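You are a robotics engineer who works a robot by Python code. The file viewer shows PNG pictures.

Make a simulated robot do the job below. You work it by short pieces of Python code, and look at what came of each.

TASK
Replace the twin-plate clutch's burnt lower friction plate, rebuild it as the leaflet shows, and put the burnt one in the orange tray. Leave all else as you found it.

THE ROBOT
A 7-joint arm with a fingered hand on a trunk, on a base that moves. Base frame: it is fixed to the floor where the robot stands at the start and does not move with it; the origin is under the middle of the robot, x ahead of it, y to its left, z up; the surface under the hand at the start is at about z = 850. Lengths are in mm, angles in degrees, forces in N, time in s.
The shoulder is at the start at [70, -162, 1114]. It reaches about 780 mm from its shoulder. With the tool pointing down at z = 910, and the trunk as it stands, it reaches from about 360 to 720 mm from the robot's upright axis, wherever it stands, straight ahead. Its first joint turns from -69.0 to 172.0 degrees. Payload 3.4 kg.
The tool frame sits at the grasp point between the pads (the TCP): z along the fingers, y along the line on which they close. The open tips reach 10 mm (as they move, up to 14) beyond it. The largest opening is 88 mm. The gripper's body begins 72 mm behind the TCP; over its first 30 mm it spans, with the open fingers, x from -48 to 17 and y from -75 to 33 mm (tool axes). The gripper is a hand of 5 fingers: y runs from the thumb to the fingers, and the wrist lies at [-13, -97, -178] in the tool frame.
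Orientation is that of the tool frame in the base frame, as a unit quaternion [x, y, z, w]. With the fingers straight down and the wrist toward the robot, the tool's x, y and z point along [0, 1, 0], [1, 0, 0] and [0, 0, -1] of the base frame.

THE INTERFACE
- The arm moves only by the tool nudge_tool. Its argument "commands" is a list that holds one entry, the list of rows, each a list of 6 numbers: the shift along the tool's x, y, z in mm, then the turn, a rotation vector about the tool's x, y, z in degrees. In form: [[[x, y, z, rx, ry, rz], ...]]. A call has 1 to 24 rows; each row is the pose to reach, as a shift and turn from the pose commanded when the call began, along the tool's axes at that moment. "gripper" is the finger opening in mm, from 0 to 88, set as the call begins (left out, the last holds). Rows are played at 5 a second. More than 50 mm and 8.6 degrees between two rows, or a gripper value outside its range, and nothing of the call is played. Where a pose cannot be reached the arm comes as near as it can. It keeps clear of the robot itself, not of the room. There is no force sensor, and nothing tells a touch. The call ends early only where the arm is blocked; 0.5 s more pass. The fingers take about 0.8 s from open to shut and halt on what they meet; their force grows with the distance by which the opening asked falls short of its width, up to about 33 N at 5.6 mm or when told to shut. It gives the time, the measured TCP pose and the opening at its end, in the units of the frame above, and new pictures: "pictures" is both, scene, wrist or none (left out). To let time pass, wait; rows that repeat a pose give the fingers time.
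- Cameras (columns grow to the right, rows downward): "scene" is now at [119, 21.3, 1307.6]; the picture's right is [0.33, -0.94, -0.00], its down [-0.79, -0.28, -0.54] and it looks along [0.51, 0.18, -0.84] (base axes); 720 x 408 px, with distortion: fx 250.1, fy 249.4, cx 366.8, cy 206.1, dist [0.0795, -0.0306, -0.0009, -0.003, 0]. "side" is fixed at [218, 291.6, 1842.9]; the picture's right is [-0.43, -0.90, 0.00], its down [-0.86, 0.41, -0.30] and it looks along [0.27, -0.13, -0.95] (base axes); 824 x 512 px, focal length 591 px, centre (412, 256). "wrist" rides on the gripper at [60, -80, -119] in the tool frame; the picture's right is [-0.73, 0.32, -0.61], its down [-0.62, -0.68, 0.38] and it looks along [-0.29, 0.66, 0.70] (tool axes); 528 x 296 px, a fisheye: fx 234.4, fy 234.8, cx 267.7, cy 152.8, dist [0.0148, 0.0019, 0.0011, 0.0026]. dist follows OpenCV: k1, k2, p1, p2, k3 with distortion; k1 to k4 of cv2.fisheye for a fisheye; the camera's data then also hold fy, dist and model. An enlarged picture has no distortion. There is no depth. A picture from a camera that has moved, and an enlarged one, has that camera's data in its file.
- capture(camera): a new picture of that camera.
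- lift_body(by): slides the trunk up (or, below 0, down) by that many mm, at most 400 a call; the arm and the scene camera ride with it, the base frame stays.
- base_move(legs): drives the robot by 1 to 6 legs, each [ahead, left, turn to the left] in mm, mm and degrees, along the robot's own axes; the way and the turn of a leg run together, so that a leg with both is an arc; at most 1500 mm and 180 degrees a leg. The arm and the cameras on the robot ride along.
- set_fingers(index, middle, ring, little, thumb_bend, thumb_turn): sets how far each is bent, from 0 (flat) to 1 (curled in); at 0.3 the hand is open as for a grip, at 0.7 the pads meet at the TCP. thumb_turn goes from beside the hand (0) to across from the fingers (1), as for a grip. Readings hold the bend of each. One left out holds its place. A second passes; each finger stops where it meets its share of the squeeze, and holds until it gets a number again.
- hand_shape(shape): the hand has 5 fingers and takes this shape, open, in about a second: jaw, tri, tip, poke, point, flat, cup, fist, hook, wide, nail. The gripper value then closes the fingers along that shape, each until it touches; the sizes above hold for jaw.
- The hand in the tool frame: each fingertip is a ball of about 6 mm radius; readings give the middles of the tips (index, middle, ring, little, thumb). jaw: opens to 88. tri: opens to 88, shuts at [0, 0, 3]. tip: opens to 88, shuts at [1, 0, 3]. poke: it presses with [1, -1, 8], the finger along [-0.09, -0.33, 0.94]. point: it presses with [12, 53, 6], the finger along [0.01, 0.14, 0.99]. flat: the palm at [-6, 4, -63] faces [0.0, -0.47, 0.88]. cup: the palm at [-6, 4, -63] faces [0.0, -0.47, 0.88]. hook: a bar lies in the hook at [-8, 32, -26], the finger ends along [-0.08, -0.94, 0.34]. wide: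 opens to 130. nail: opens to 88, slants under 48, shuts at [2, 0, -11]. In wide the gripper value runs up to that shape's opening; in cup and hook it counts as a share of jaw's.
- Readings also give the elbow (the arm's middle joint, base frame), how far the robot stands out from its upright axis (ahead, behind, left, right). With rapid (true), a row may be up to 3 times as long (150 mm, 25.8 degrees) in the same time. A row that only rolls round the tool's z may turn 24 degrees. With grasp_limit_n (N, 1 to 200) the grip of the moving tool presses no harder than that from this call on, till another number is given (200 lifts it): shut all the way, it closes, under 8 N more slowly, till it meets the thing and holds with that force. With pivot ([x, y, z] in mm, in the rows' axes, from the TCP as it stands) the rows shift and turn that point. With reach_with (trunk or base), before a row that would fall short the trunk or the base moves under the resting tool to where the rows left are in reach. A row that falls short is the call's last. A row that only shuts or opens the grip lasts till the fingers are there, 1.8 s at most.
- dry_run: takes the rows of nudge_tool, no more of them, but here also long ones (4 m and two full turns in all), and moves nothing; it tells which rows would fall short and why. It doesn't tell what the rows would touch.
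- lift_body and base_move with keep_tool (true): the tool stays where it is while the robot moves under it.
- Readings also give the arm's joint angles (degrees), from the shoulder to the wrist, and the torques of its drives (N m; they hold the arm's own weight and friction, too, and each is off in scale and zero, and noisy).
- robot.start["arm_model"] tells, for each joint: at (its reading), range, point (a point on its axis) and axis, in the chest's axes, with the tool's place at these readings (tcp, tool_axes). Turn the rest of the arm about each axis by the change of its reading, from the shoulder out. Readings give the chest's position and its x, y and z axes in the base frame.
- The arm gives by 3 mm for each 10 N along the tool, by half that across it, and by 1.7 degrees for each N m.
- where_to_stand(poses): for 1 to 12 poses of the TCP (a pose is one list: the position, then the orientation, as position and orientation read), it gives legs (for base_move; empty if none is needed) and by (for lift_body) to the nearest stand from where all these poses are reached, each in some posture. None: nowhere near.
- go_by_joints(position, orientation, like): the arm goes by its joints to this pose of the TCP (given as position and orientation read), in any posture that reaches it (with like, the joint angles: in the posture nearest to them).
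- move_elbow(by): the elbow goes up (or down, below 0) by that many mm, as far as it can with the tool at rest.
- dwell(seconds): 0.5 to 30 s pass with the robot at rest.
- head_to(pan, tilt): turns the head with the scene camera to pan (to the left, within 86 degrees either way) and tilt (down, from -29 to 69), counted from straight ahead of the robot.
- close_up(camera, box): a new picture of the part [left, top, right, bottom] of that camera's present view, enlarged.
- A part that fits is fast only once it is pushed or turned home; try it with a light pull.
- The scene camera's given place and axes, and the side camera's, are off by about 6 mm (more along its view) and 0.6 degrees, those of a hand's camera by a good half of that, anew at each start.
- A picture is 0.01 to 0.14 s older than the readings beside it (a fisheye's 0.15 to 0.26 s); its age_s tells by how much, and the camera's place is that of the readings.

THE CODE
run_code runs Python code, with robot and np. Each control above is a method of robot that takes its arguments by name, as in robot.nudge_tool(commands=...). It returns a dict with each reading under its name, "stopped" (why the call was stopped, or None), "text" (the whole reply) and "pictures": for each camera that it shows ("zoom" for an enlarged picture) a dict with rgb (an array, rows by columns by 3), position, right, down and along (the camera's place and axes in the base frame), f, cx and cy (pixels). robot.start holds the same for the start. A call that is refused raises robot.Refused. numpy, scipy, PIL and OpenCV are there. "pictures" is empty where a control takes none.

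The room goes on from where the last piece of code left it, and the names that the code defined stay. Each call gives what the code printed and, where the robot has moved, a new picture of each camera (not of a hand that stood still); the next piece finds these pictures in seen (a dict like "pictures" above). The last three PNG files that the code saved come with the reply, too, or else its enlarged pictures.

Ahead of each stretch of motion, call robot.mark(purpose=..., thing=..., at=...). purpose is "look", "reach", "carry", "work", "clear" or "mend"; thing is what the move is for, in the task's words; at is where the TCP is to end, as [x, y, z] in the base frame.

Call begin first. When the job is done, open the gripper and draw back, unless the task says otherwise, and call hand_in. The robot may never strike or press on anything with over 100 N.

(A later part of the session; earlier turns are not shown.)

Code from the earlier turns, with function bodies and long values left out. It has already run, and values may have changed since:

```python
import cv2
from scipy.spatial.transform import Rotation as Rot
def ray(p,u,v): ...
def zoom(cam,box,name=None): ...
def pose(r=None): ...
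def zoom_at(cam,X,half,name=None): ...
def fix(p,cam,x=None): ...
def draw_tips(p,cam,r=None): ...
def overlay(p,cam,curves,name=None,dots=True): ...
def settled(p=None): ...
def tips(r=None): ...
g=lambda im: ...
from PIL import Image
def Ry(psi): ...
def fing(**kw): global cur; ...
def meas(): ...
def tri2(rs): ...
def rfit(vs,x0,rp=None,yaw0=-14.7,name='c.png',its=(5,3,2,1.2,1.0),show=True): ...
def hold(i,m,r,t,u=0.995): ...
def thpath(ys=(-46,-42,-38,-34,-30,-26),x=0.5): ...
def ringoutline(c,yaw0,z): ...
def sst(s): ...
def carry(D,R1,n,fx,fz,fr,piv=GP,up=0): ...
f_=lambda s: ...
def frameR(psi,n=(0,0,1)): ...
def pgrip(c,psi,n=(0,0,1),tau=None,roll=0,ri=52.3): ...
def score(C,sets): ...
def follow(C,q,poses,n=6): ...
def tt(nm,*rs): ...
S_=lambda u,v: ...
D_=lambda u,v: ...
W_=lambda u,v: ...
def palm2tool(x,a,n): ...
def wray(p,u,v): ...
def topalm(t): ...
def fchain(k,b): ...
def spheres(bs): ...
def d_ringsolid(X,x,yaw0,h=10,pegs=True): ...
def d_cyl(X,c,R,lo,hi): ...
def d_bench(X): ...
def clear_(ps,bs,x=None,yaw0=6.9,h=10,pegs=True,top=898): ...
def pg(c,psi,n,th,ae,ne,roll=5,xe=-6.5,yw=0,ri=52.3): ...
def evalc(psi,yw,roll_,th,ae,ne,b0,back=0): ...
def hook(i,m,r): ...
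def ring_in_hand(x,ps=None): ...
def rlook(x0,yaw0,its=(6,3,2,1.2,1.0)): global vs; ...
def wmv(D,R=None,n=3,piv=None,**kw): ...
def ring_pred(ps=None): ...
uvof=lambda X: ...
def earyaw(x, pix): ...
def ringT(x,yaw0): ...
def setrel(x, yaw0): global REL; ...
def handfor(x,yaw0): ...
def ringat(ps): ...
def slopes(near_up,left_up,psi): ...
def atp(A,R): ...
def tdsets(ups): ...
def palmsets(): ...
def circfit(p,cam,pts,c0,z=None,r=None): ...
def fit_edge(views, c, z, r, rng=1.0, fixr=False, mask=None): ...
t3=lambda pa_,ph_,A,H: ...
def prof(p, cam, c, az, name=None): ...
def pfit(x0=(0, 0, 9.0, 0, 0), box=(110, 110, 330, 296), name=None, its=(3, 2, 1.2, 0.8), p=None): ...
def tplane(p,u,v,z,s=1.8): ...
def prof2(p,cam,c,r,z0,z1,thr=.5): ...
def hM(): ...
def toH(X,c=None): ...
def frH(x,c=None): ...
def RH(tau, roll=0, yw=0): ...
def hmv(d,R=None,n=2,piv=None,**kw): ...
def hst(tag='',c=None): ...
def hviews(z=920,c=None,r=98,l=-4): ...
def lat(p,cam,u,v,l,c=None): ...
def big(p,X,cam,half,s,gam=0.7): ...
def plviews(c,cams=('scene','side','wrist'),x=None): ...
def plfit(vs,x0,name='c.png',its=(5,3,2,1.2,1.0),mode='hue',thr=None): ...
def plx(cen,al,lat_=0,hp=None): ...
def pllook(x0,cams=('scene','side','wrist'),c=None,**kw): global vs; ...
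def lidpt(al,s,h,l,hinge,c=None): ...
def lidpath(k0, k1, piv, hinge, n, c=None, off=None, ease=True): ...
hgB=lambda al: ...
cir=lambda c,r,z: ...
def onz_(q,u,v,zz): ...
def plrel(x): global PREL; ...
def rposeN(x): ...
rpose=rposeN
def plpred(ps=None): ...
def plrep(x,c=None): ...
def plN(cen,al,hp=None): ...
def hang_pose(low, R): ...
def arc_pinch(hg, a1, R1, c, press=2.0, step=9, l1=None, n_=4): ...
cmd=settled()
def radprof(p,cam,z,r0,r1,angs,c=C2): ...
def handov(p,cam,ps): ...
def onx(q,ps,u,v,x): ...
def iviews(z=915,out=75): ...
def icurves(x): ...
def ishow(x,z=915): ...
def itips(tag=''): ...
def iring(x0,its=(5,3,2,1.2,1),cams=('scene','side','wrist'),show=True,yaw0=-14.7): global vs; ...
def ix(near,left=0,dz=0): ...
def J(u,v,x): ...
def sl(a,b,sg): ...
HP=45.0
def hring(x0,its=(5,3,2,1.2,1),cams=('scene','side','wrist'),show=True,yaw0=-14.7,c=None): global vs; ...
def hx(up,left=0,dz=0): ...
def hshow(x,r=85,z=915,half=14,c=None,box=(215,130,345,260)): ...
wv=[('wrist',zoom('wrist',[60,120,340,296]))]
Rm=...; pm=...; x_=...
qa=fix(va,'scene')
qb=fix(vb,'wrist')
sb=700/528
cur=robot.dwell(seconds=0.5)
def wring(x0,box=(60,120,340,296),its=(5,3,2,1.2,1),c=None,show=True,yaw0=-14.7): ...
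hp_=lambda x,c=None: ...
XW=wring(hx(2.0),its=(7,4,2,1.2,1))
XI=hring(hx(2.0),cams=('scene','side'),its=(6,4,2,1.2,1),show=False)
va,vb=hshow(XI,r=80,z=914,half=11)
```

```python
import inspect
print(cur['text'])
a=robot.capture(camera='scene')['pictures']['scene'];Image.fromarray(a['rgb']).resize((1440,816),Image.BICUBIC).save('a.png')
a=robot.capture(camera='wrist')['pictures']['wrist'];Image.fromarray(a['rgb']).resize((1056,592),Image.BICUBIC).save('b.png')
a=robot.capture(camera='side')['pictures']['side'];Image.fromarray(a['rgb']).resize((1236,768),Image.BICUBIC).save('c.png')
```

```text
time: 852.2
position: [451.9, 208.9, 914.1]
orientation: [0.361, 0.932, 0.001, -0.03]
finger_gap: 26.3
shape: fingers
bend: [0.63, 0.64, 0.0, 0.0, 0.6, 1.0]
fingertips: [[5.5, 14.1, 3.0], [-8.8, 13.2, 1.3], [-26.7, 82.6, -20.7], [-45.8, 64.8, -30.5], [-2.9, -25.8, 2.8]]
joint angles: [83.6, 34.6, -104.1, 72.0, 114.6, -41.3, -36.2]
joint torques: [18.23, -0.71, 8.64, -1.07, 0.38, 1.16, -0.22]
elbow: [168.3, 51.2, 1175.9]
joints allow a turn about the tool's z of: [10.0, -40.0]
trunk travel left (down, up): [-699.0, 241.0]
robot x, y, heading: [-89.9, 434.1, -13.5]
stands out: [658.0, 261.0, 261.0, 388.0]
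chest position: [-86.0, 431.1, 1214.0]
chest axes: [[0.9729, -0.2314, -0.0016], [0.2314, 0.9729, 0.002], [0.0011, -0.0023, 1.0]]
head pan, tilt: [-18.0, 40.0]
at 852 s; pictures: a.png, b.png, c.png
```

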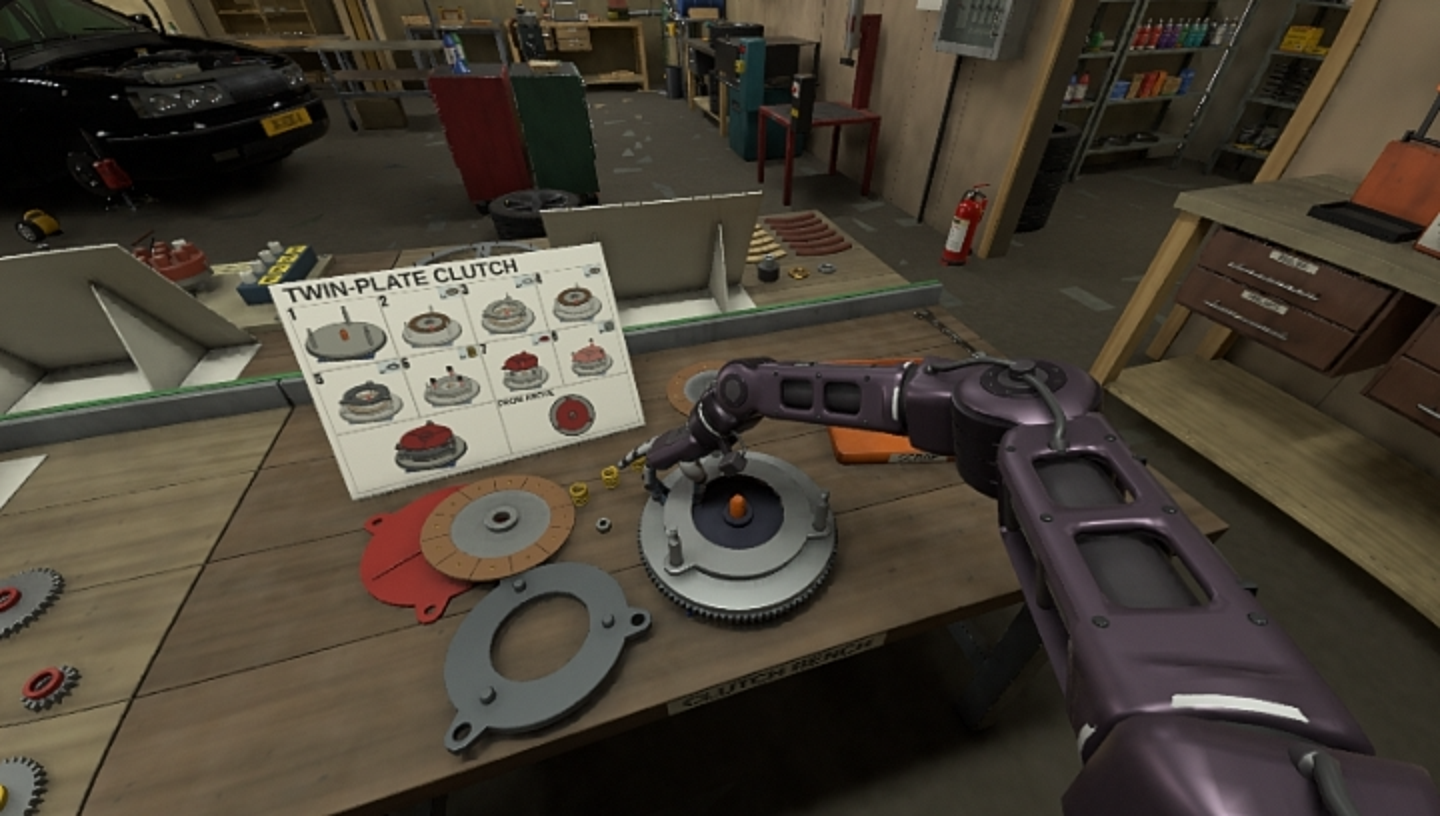

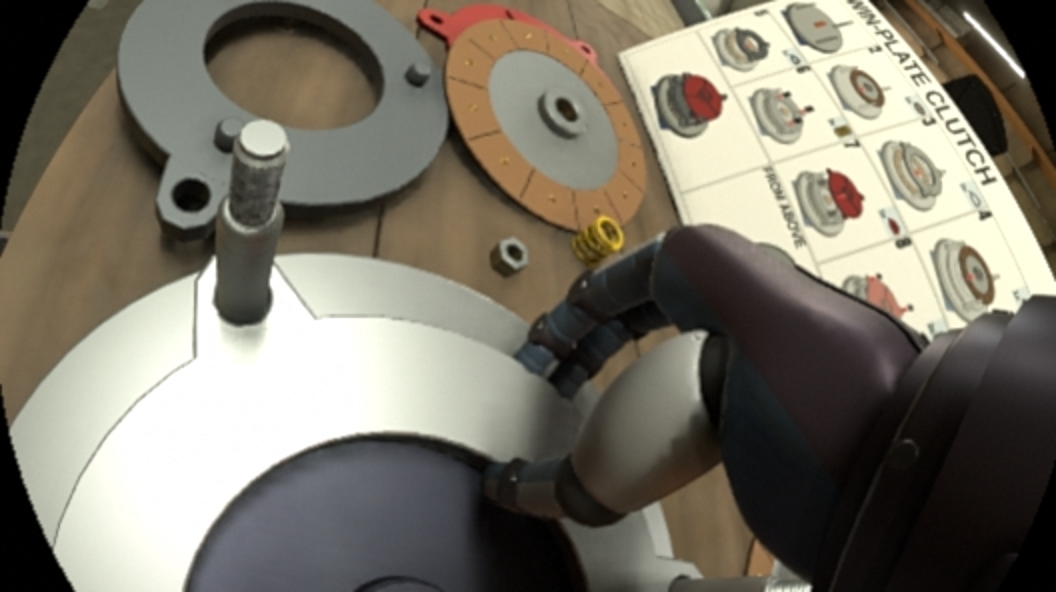

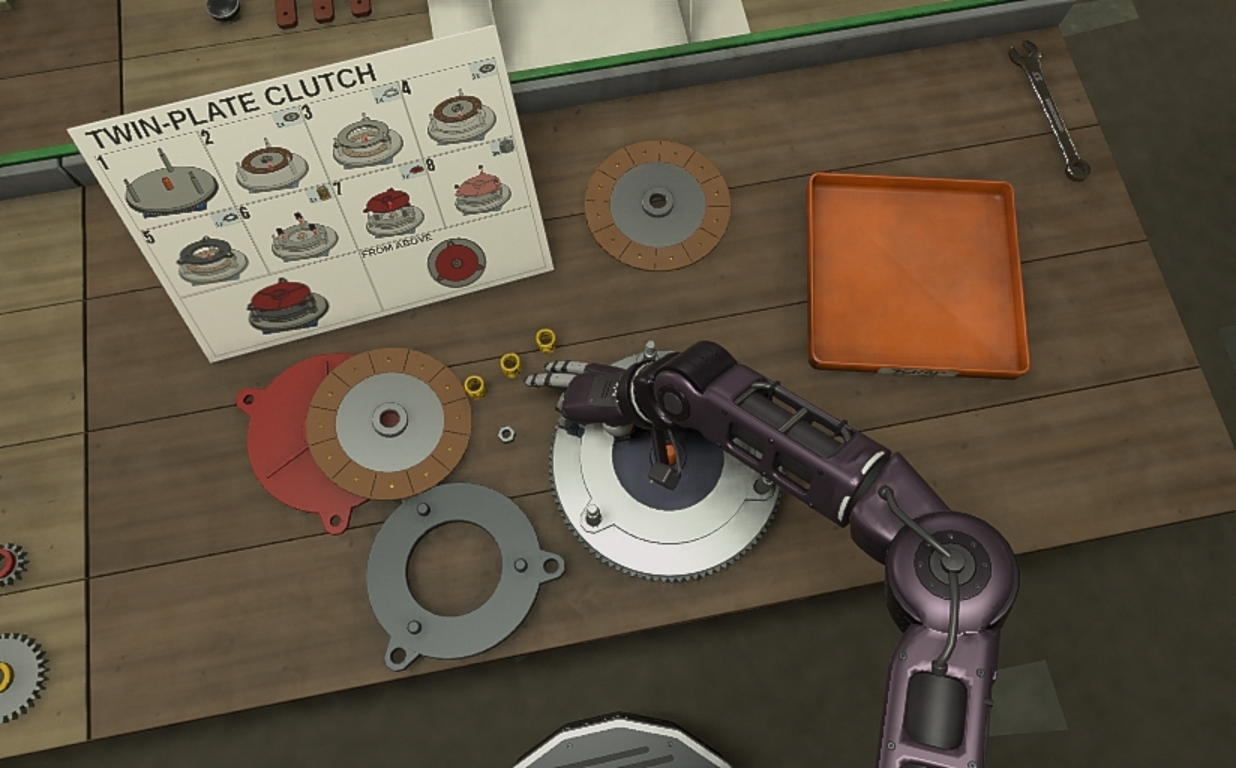

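```python
import linecache
import re
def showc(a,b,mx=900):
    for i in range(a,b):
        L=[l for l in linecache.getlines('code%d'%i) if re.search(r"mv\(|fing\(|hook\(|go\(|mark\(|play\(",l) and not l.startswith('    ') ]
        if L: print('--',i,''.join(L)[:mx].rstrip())
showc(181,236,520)
```

```text
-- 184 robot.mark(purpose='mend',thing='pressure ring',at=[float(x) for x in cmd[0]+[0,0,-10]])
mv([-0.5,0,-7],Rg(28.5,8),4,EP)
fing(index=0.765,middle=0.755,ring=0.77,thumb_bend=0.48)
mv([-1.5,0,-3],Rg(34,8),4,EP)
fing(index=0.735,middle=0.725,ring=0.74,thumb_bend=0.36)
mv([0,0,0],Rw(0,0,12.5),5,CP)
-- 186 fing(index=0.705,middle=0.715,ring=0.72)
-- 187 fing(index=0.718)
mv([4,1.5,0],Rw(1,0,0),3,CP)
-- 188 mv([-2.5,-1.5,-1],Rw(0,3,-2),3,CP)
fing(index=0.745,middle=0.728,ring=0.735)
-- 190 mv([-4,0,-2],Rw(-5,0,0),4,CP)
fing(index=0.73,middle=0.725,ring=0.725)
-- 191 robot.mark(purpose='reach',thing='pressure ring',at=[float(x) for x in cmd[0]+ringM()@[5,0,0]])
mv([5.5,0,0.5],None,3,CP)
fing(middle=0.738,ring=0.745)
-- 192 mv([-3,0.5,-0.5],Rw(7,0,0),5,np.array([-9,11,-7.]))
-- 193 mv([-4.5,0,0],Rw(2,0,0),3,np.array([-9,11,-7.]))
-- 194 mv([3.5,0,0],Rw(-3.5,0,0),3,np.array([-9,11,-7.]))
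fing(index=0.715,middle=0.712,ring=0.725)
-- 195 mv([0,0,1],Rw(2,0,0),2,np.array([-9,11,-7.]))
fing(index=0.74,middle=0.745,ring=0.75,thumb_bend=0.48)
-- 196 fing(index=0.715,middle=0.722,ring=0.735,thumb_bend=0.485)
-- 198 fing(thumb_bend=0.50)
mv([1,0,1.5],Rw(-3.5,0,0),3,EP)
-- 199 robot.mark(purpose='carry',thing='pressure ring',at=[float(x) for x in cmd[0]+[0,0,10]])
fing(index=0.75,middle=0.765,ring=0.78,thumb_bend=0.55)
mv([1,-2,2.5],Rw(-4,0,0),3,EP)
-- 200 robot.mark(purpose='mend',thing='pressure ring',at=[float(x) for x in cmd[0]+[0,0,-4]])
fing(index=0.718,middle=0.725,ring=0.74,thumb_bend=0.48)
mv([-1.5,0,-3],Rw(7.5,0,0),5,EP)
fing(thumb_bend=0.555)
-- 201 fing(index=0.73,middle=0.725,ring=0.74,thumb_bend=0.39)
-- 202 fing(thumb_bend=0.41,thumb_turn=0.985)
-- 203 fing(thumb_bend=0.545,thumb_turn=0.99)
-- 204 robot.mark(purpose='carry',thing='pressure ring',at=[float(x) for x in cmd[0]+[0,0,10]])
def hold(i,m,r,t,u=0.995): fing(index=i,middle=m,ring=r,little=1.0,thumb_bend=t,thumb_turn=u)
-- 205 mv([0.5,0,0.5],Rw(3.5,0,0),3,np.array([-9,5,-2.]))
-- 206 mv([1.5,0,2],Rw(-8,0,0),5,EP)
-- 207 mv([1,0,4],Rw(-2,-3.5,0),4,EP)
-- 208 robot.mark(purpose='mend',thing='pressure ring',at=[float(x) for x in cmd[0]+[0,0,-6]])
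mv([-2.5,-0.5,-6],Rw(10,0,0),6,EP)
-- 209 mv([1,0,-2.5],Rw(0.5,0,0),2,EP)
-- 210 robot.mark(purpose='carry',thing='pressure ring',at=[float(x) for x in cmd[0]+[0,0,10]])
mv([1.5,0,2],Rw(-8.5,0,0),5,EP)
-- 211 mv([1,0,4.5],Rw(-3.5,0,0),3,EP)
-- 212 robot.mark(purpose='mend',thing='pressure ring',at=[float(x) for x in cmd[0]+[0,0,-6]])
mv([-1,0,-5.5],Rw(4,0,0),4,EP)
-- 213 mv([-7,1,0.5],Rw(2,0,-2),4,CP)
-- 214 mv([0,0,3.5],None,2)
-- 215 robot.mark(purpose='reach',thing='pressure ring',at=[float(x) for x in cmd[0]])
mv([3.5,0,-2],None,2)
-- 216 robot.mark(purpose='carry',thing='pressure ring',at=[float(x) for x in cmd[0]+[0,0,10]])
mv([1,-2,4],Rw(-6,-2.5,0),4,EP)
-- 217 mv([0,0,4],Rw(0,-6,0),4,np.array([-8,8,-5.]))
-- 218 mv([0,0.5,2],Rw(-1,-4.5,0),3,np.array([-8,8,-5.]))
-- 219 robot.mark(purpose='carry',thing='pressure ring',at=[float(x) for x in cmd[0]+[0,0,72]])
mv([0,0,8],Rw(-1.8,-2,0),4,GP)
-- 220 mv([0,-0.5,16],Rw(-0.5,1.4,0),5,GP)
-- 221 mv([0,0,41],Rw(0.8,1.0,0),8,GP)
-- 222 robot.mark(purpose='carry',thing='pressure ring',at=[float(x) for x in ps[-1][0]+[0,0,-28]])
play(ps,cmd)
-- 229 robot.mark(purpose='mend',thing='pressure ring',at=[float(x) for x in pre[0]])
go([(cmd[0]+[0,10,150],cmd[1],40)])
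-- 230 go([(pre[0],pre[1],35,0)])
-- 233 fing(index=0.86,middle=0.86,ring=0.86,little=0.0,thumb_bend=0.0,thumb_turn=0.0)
at 852 s; pictures: none, as the robot has not moved
```

```python
tp_=tips();ims=[]
for k,cam,hf,hb in((4,'wrist',22,140),(0,'wrist',22,140)):
    p=zoom_at(cam,tp_[k],hf);print(p['rgb'].shape,p['f']/np.linalg.norm(tp_[k]-p['position']))
    im=overlay(dict(p,rgb=g(p['rgb'])),cam,icurves(XW));
    ims.append(np.vstack([cv2.resize(g(p['rgb']),(900,505),interpolation=cv2.INTER_CUBIC),cv2.resize(draw_tips(dict(p,rgb=im),cam),(900,505),interpolation=cv2.INTER_CUBIC)]))
Image.fromarray(np.hstack(ims)).save('a.png')
p=zoom_at('scene',frH([80,0,918]),14);Image.fromarray(cv2.resize(g(p['rgb']),(1260,714),interpolation=cv2.INTER_CUBIC)).save('b.png')
t_=hst('now');print(XW,XI)
```

```text
(528, 528, 3) 13.3713286495884
(528, 528, 3) 12.058733402541217
now t 852.2 err [-0.7  1.  -3.4] bend [0.63, 0.64, 0.0, 0.0, 0.6, 1.0] tq [18.23, -0.71, 8.64, -1.07, 0.38, 1.16]
   tips [[96.5, 7.5, 911.0], [96.3, -6.9, 911.9], [166.9, -22.7, 931.5], [57.0, -2.8, 911.5]] tool [[5.5, 14.1, 3.0], [-8.8, 13.2, 1.3], [-26.7, 82.6, -20.7], [-2.9, -25.8, 2.8]]
[392.85 149.32 904.52   2.19   1.47] [395.07 150.6  905.72   1.48   1.15]
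at 852 s; pictures: a.png, b.png
```

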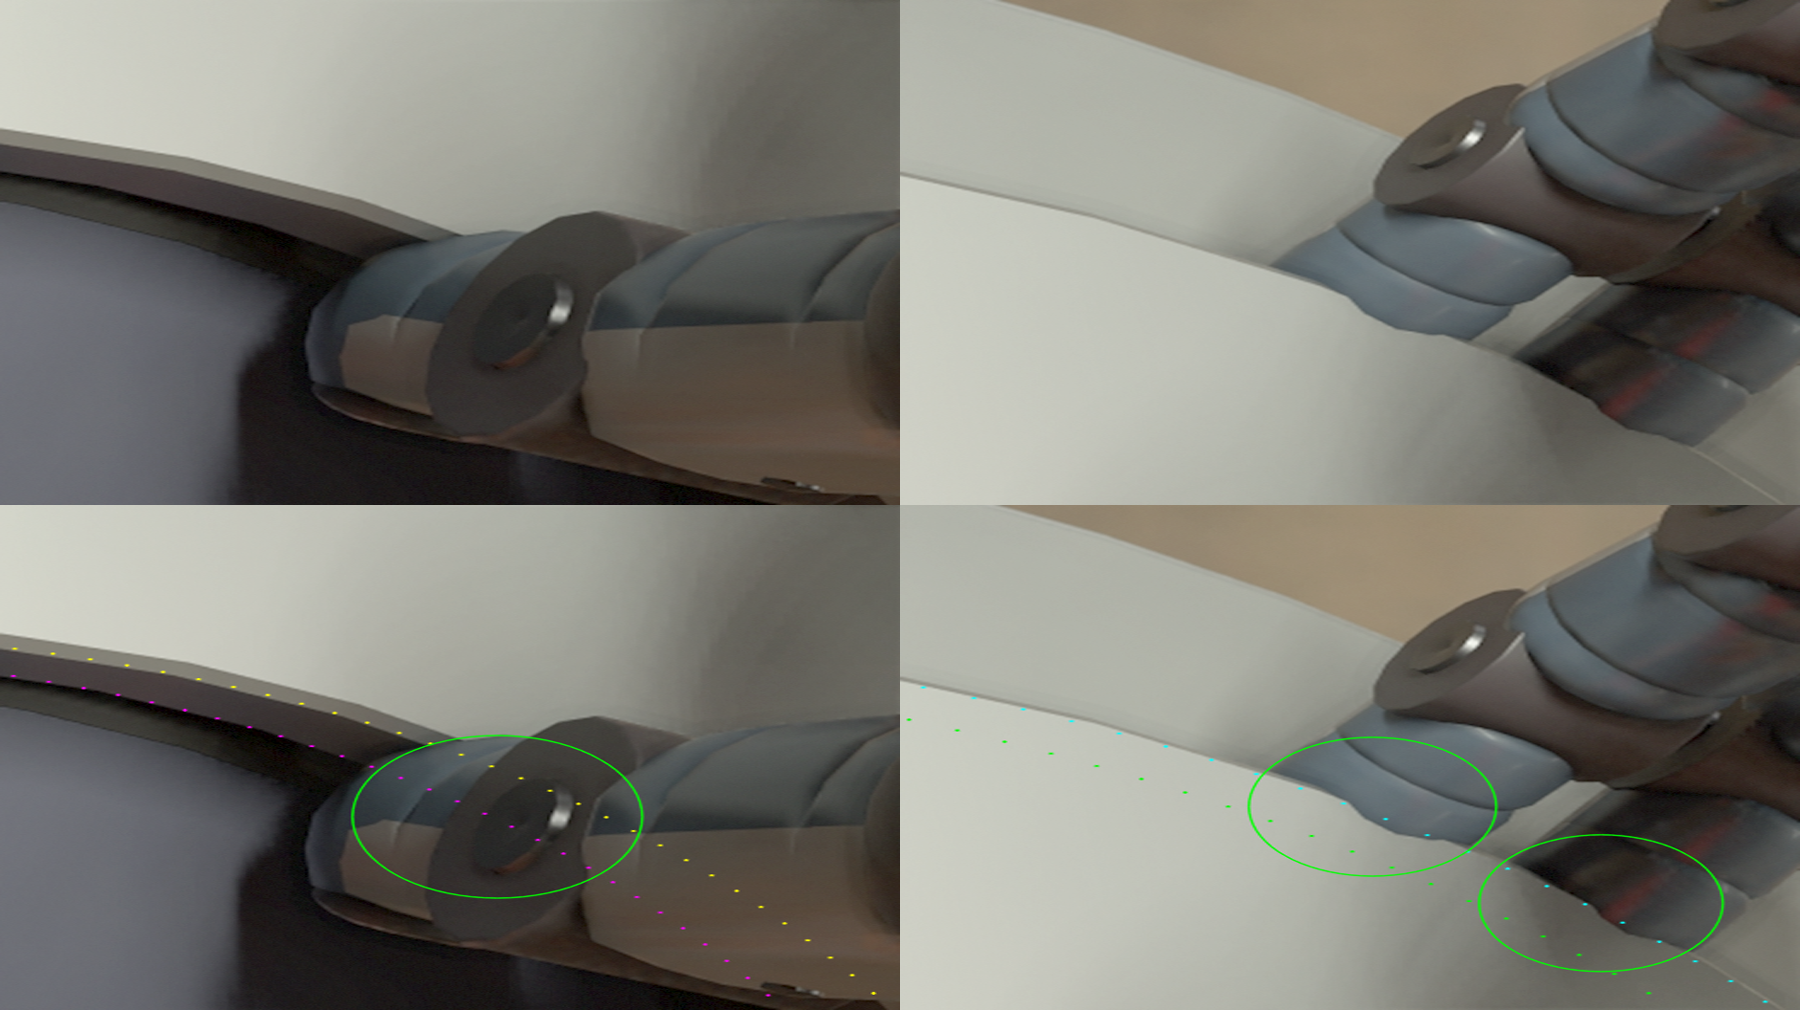

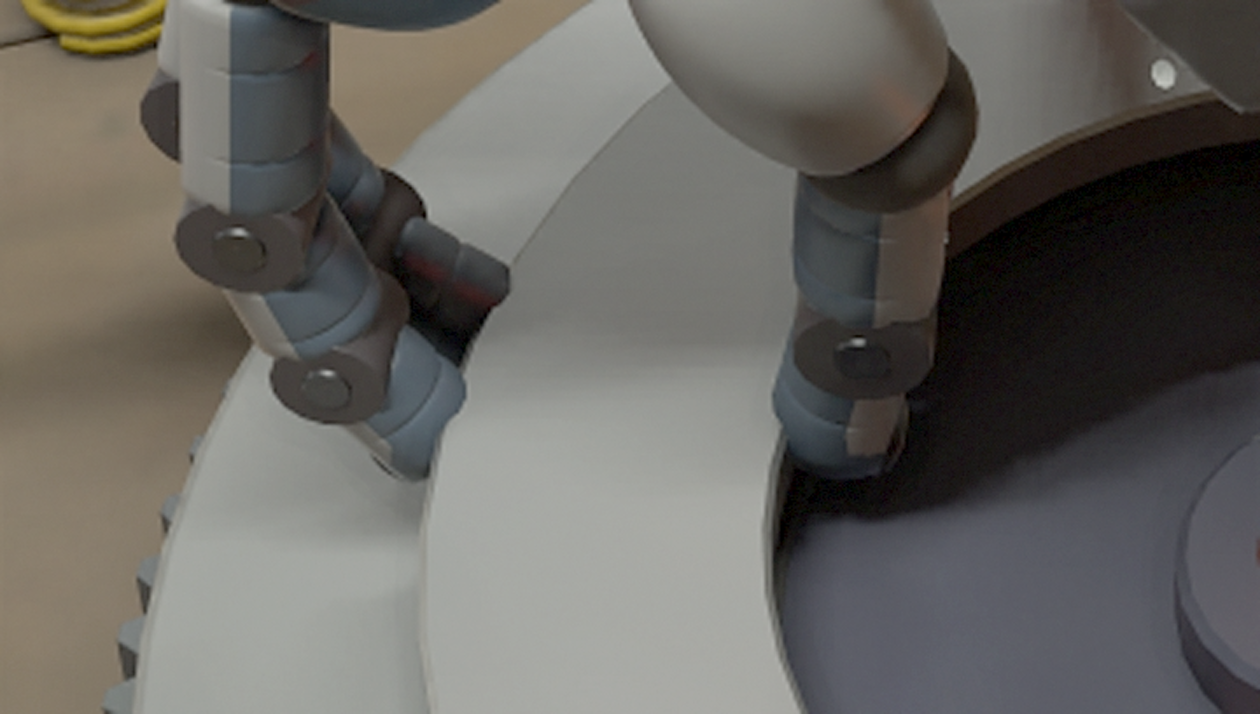

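```python
robot.mark(purpose='work',thing='intermediate ring: raise its side and hook the thumb under its inner edge',at=[float(x) for x in cmd[0]+hM()@[-20,0,5]])
hmv([-1.0,0,0.5],RH(-1.4,-3,3),n=4,piv=hp_([-91,0,903.5]));t_=hst('up')
XW=wring(hx(4.3),its=(5,3,2,1.2,1));XI=hring(hx(4.3),cams=('scene','side'),its=(5,3,2,1.2,1),show=False)
def look2(z=920,r=80):
    p=zoom_at('scene',frH([r,0,z]),14);Image.fromarray(cv2.resize(g(p['rgb']),(1260,714),interpolation=cv2.INTER_CUBIC)).save('a.png')
    w=zoom('wrist',[200,140,330,280]);Image.fromarray(cv2.resize(g(w['rgb']),None,fx=1.5,fy=1.5,interpolation=cv2.INTER_CUBIC)).save('b.png');return p,w
va,vb=look2()
```

```text
up t 853.4 err [-0.7  1.  -0.9] bend [0.62, 0.64, 0.0, 0.0, 0.6, 1.0] tq [17.44, 0.94, 8.52, -0.74, 0.3, 1.08]
   tips [[95.9, 7.2, 922.2], [94.7, -7.3, 922.8], [164.3, -23.0, 945.8], [55.5, -3.3, 920.5]] tool [[5.6, 15.1, 2.8], [-8.8, 13.2, 1.3], [-26.7, 82.6, -20.7], [-2.9, -25.8, 2.8]]
 wrist: c [ -1.5  -0.3 909.5] up 5.9 left -0.7 219 0.09 tips r,h [[98.8, 2.1], [97.7, 2.7], [170.6, 18.1], [58.3, 4.5]]
 ring c [  0.9  -0.1 910.9] grip side up 5.2 left up -0.4 761 0.18 tips r,h [[95.9, 2.7], [94.7, 3.3], [167.5, 19.8], [55.3, 4.6]]
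at 853 s; pictures: scene, wrist, side, c.png, a.png, b.png
```

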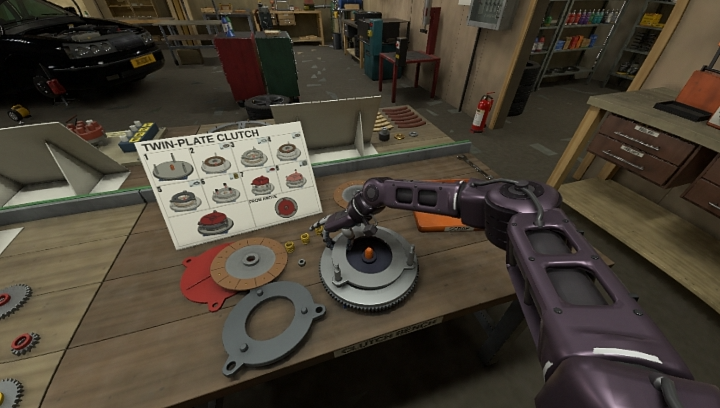

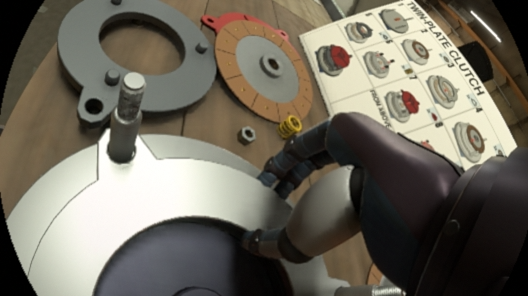

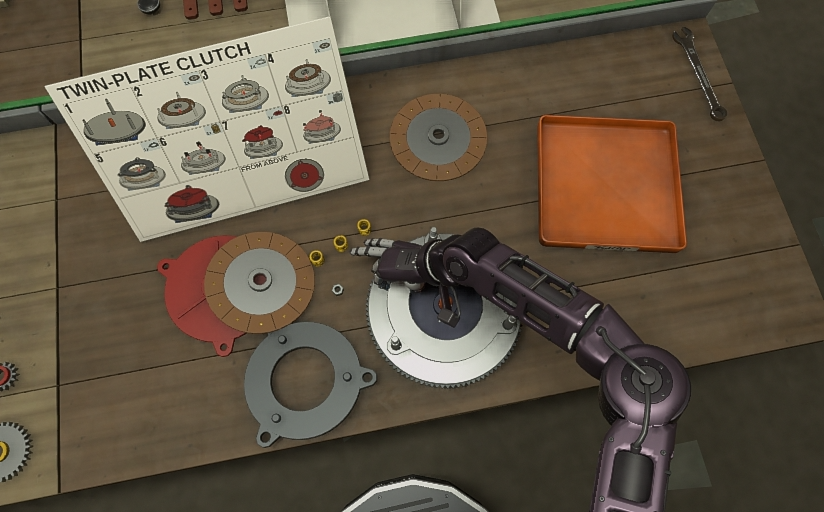

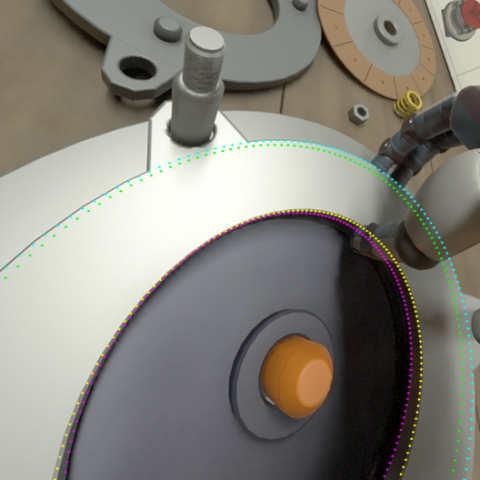

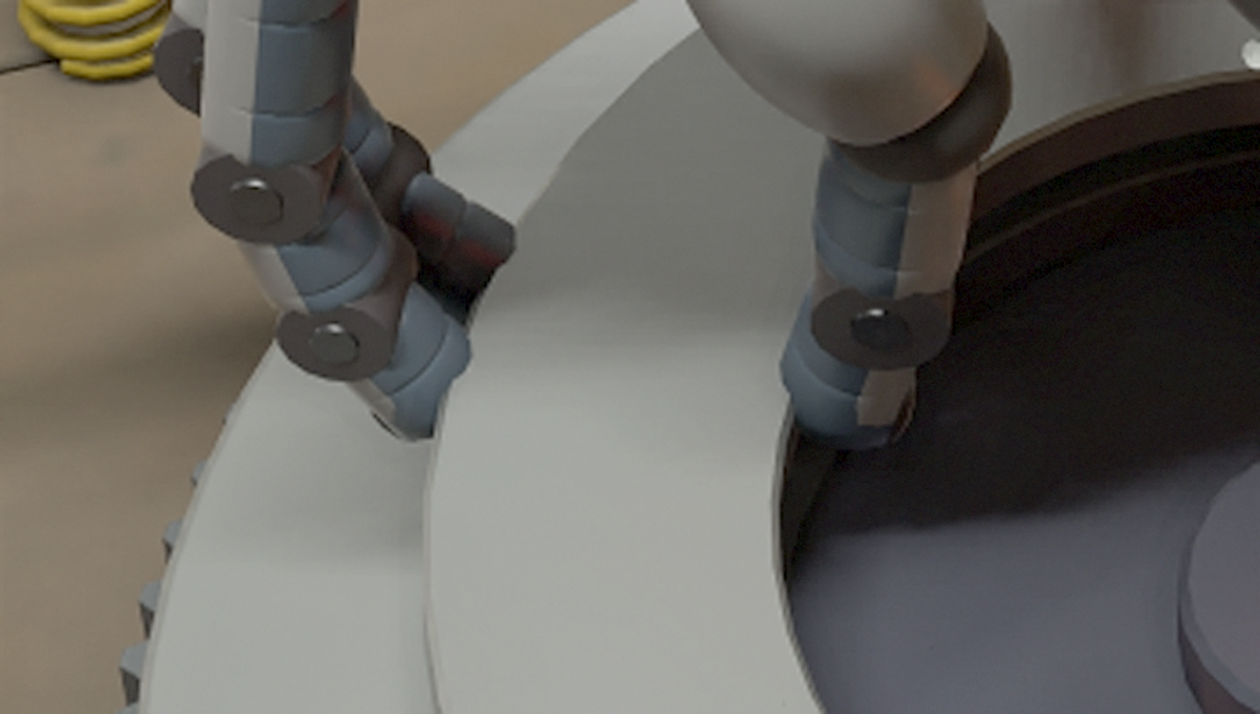

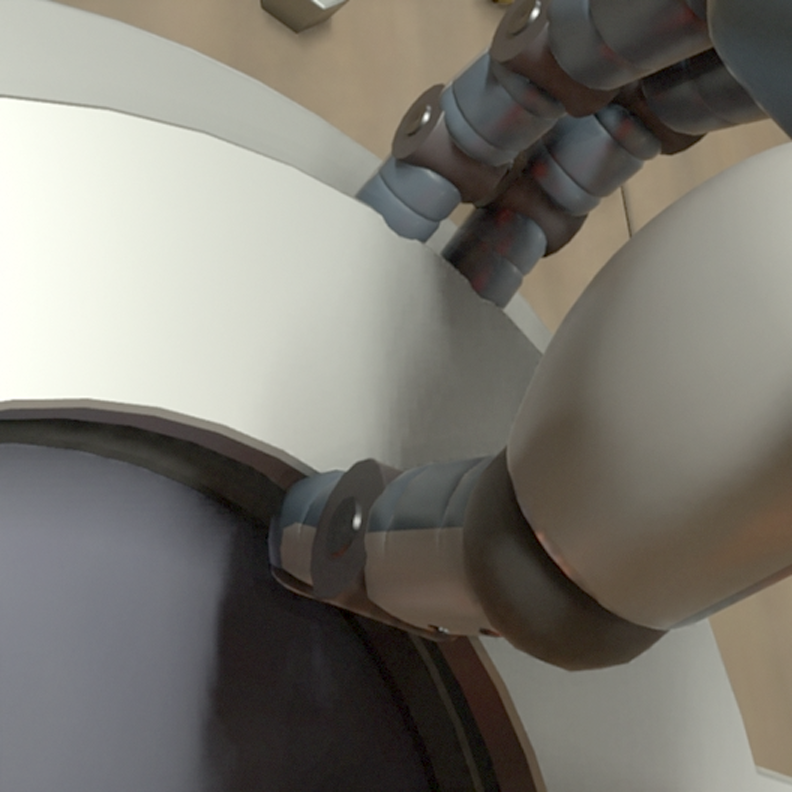

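```python
hmv([-12,0,0],n=4);t_=hst('in')
XW=wring(XW,its=(5,3,2,1.2,1),show=False);XI=hring(XI,cams=('scene','side'),its=(5,3,2,1.2,1),show=False)
va,vb=look2()
```

```text
in t 854.9 err [5.9 1.2 0.7] bend [0.56, 0.58, 0.0, 0.0, 0.6, 1.0] tq [14.44, 3.35, 4.35, -0.48, 0.01, -1.23]
   tips [[94.8, 7.7, 923.2], [95.3, -6.5, 922.0], [158.7, -22.6, 947.9], [54.3, -1.5, 922.9]] tool [[5.6, 19.5, 3.6], [-8.6, 19.2, 4.0], [-26.7, 82.6, -20.7], [-1.4, -21.4, 2.2]]
 wrist: c [ -1.1   0.  911.2] up 5.2 left -0.2 237 0.14 tips r,h [[97.6, 3.8], [98.0, 2.6], [165.0, 22.5], [57.0, 7.2]]
 ring c [  0.7   0.1 910.9] grip side up 5.1 left up -0.4 782 0.18 tips r,h [[95.1, 4.0], [95.4, 2.7], [162.3, 22.7], [54.5, 7.2]]
at 855 s; pictures: scene, wrist, side, a.png, b.png
```

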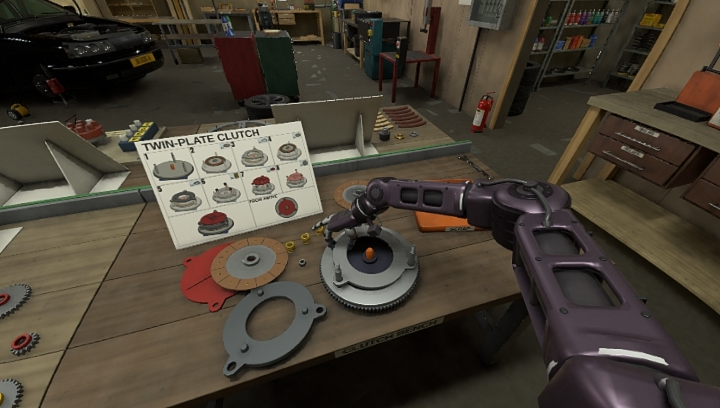

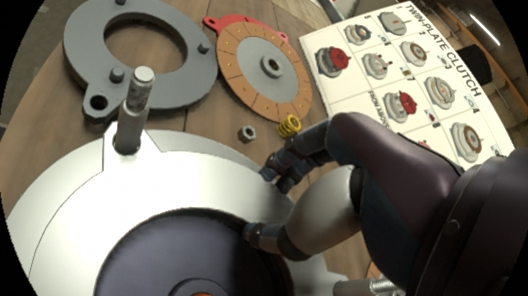

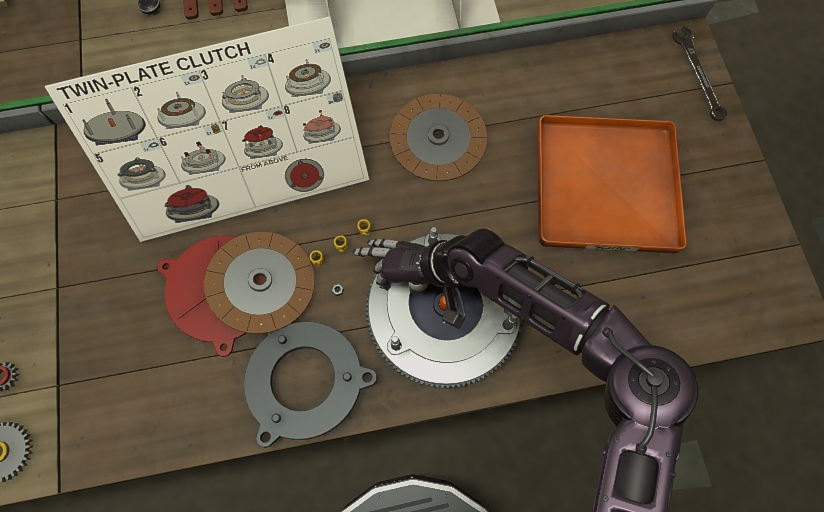

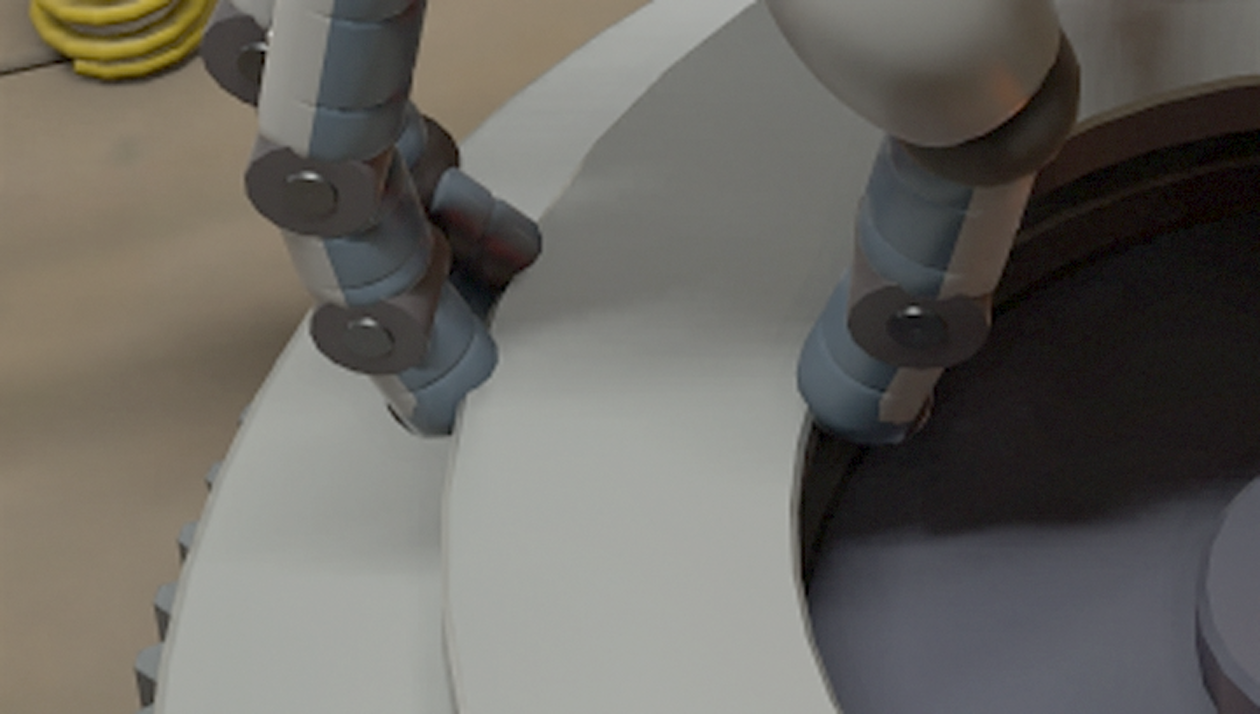

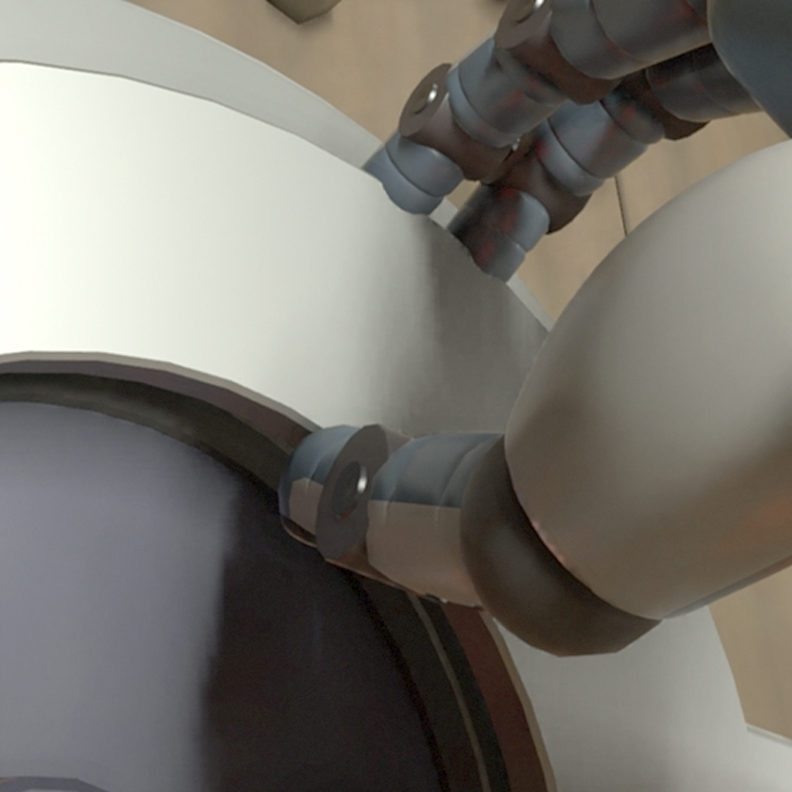

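```python
FP_=np.array([-1.5,22,4.])
hmv([-16,0,-0.5],RH(-7.0,-3,3),n=5,piv=FP_);t_=hst('in2')
XW=wring(XW,its=(5,3,2,1.2,1),show=False);XI=hring(XI,cams=('scene','side'),its=(5,3,2,1.2,1),show=False)
va,vb=look2()
def eul():
    pm,Rm=meas();return Rot.from_matrix(Ry(HP).T@Rm).as_euler('XYZ',degrees=True).round(1)
print(eul())
```

```text
in2 t 856.5 err [11.6 -0.4  3.8] bend [0.47, 0.48, 0.0, 0.0, 0.61, 1.0] tq [10.43, 10.25, 1.4, -2.98, -0.82, -2.59]
   tips [[95.2, 8.6, 925.3], [95.0, -8.1, 923.8], [145.6, -24.1, 956.4], [56.7, -1.1, 926.0]] tool [[7.4, 30.2, 5.3], [-9.3, 29.0, 5.9], [-26.7, 82.6, -20.7], [-0.1, -8.3, -0.8]]
 wrist: c [ -3.3   0.5 911.1] up 5.0 left -0.2 263 0.18 tips r,h [[99.8, 5.6], [99.4, 4.1], [154.3, 32.1], [61.2, 9.7]]
 ring c [  0.7  -0.1 910.5] grip side up 4.9 left up -0.5 751 0.16 tips r,h [[95.8, 6.7], [95.4, 5.1], [150.3, 33.1], [57.1, 10.6]]
[-7.3  2.9 -2.9]
at 856 s; pictures: scene, wrist, side, a.png, b.png
```

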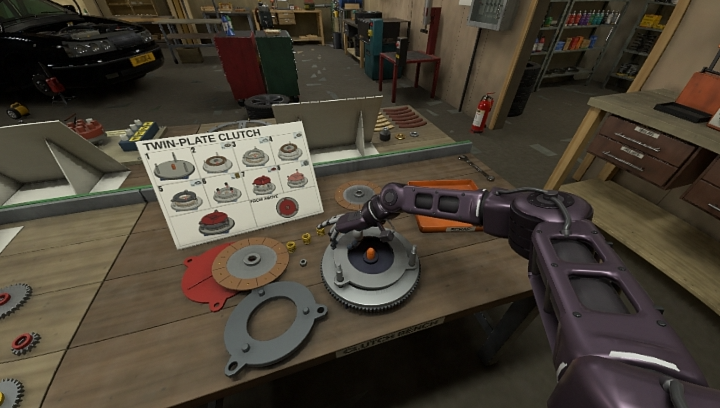

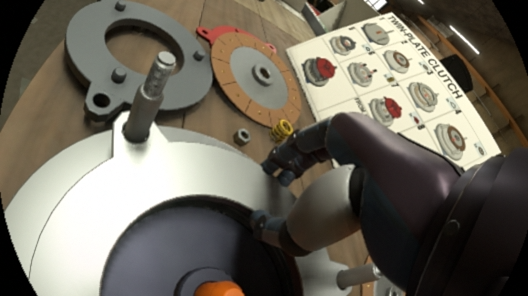

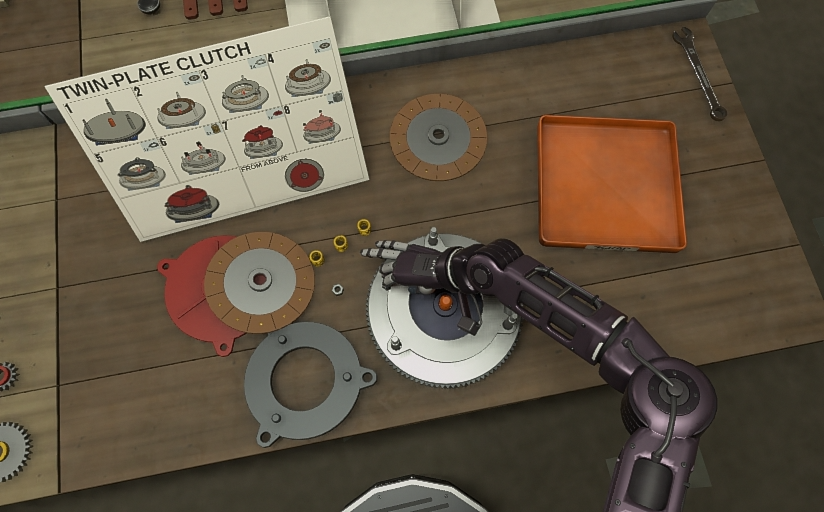

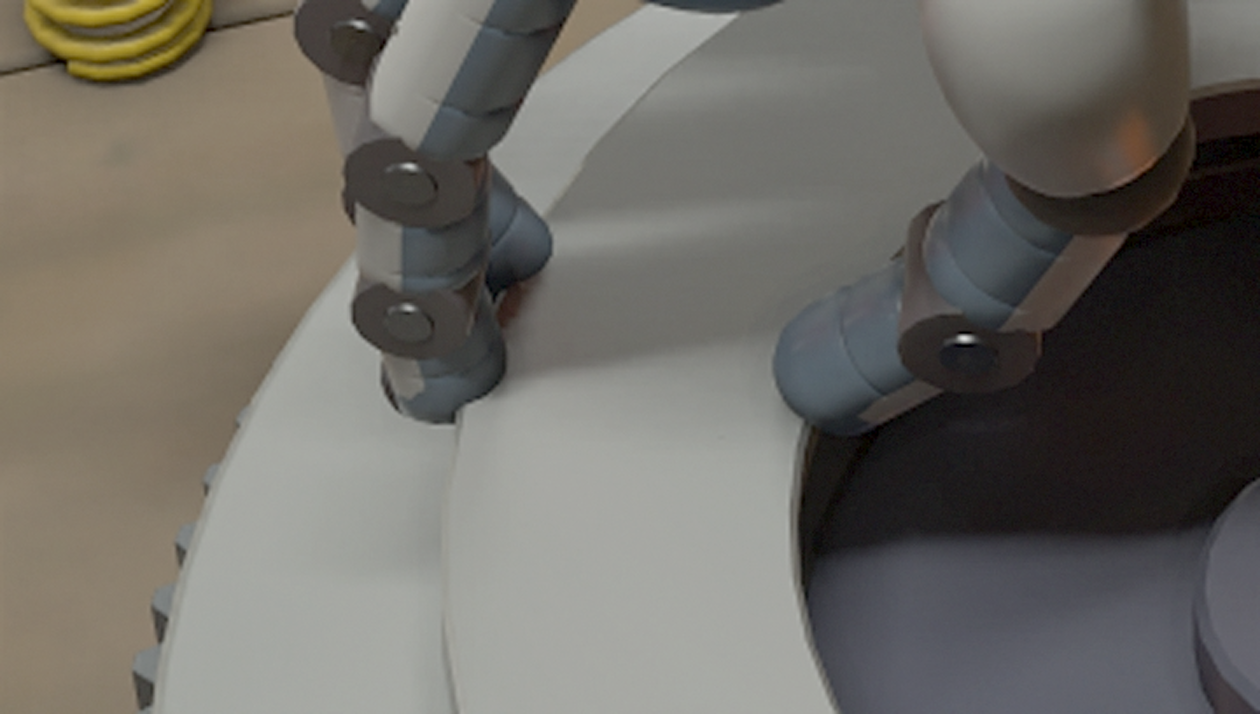

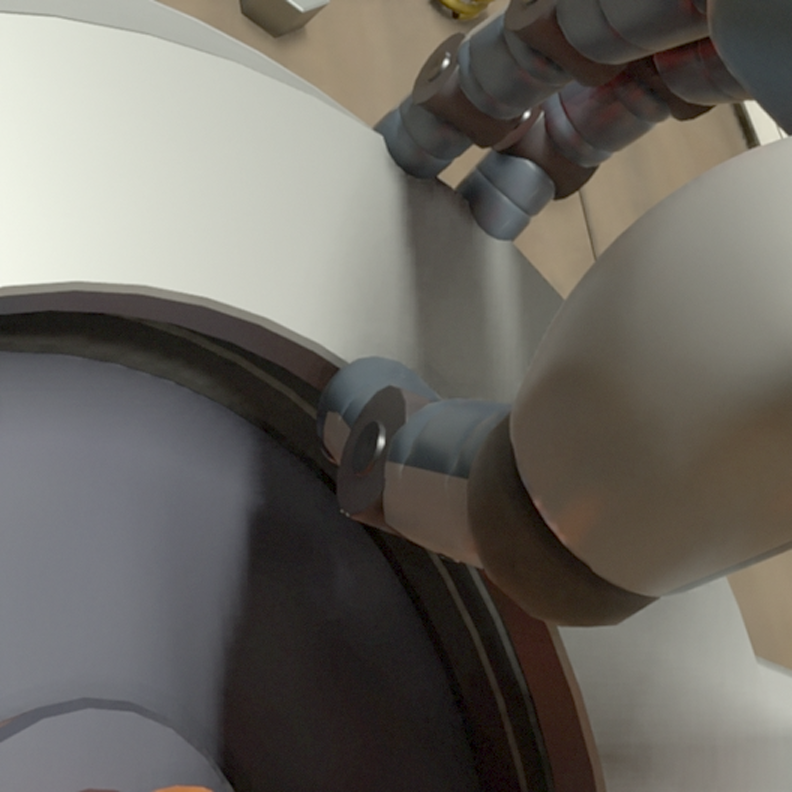

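```python
robot.mark(purpose='mend',thing='intermediate ring: lower it onto its seat',at=[float(x) for x in cmd[0]+hM()@[6,0,-16]])
FP_=np.array([-1,29,5.5])
hmv([3,0,-9],RH(1.0,-3,3),n=4,piv=FP_);t_=hst('half');print(eul())
XI=hring(hx(2.5),cams=('scene','side'),its=(7,5,3,2,1.2,1),show=False)
va,vb=look2(914)
```

```text
half t 857.8 err [ 9.1 -0.   4.4] bend [0.46, 0.47, 0.0, 0.0, 0.64, 1.0] tq [11.38, 7.0, 2.39, -1.94, -0.88, -1.78]
   tips [[95.8, 8.9, 917.0], [96.3, -8.6, 915.4], [150.1, -23.7, 941.1], [59.0, 0.5, 922.9]] tool [[7.4, 30.2, 5.3], [-10.1, 29.8, 6.0], [-26.7, 82.6, -20.7], [1.3, -7.0, -0.9]]
[ 0.2  2.9 -3. ]
 ring c [  0.4   0.3 907.6] grip side up 3.2 left up -0.3 762 0.19 tips r,h [[96.2, 4.2], [96.7, 2.5], [153.2, 25.1], [59.4, 12.1]]
at 858 s; pictures: scene, wrist, side, a.png, b.png
```

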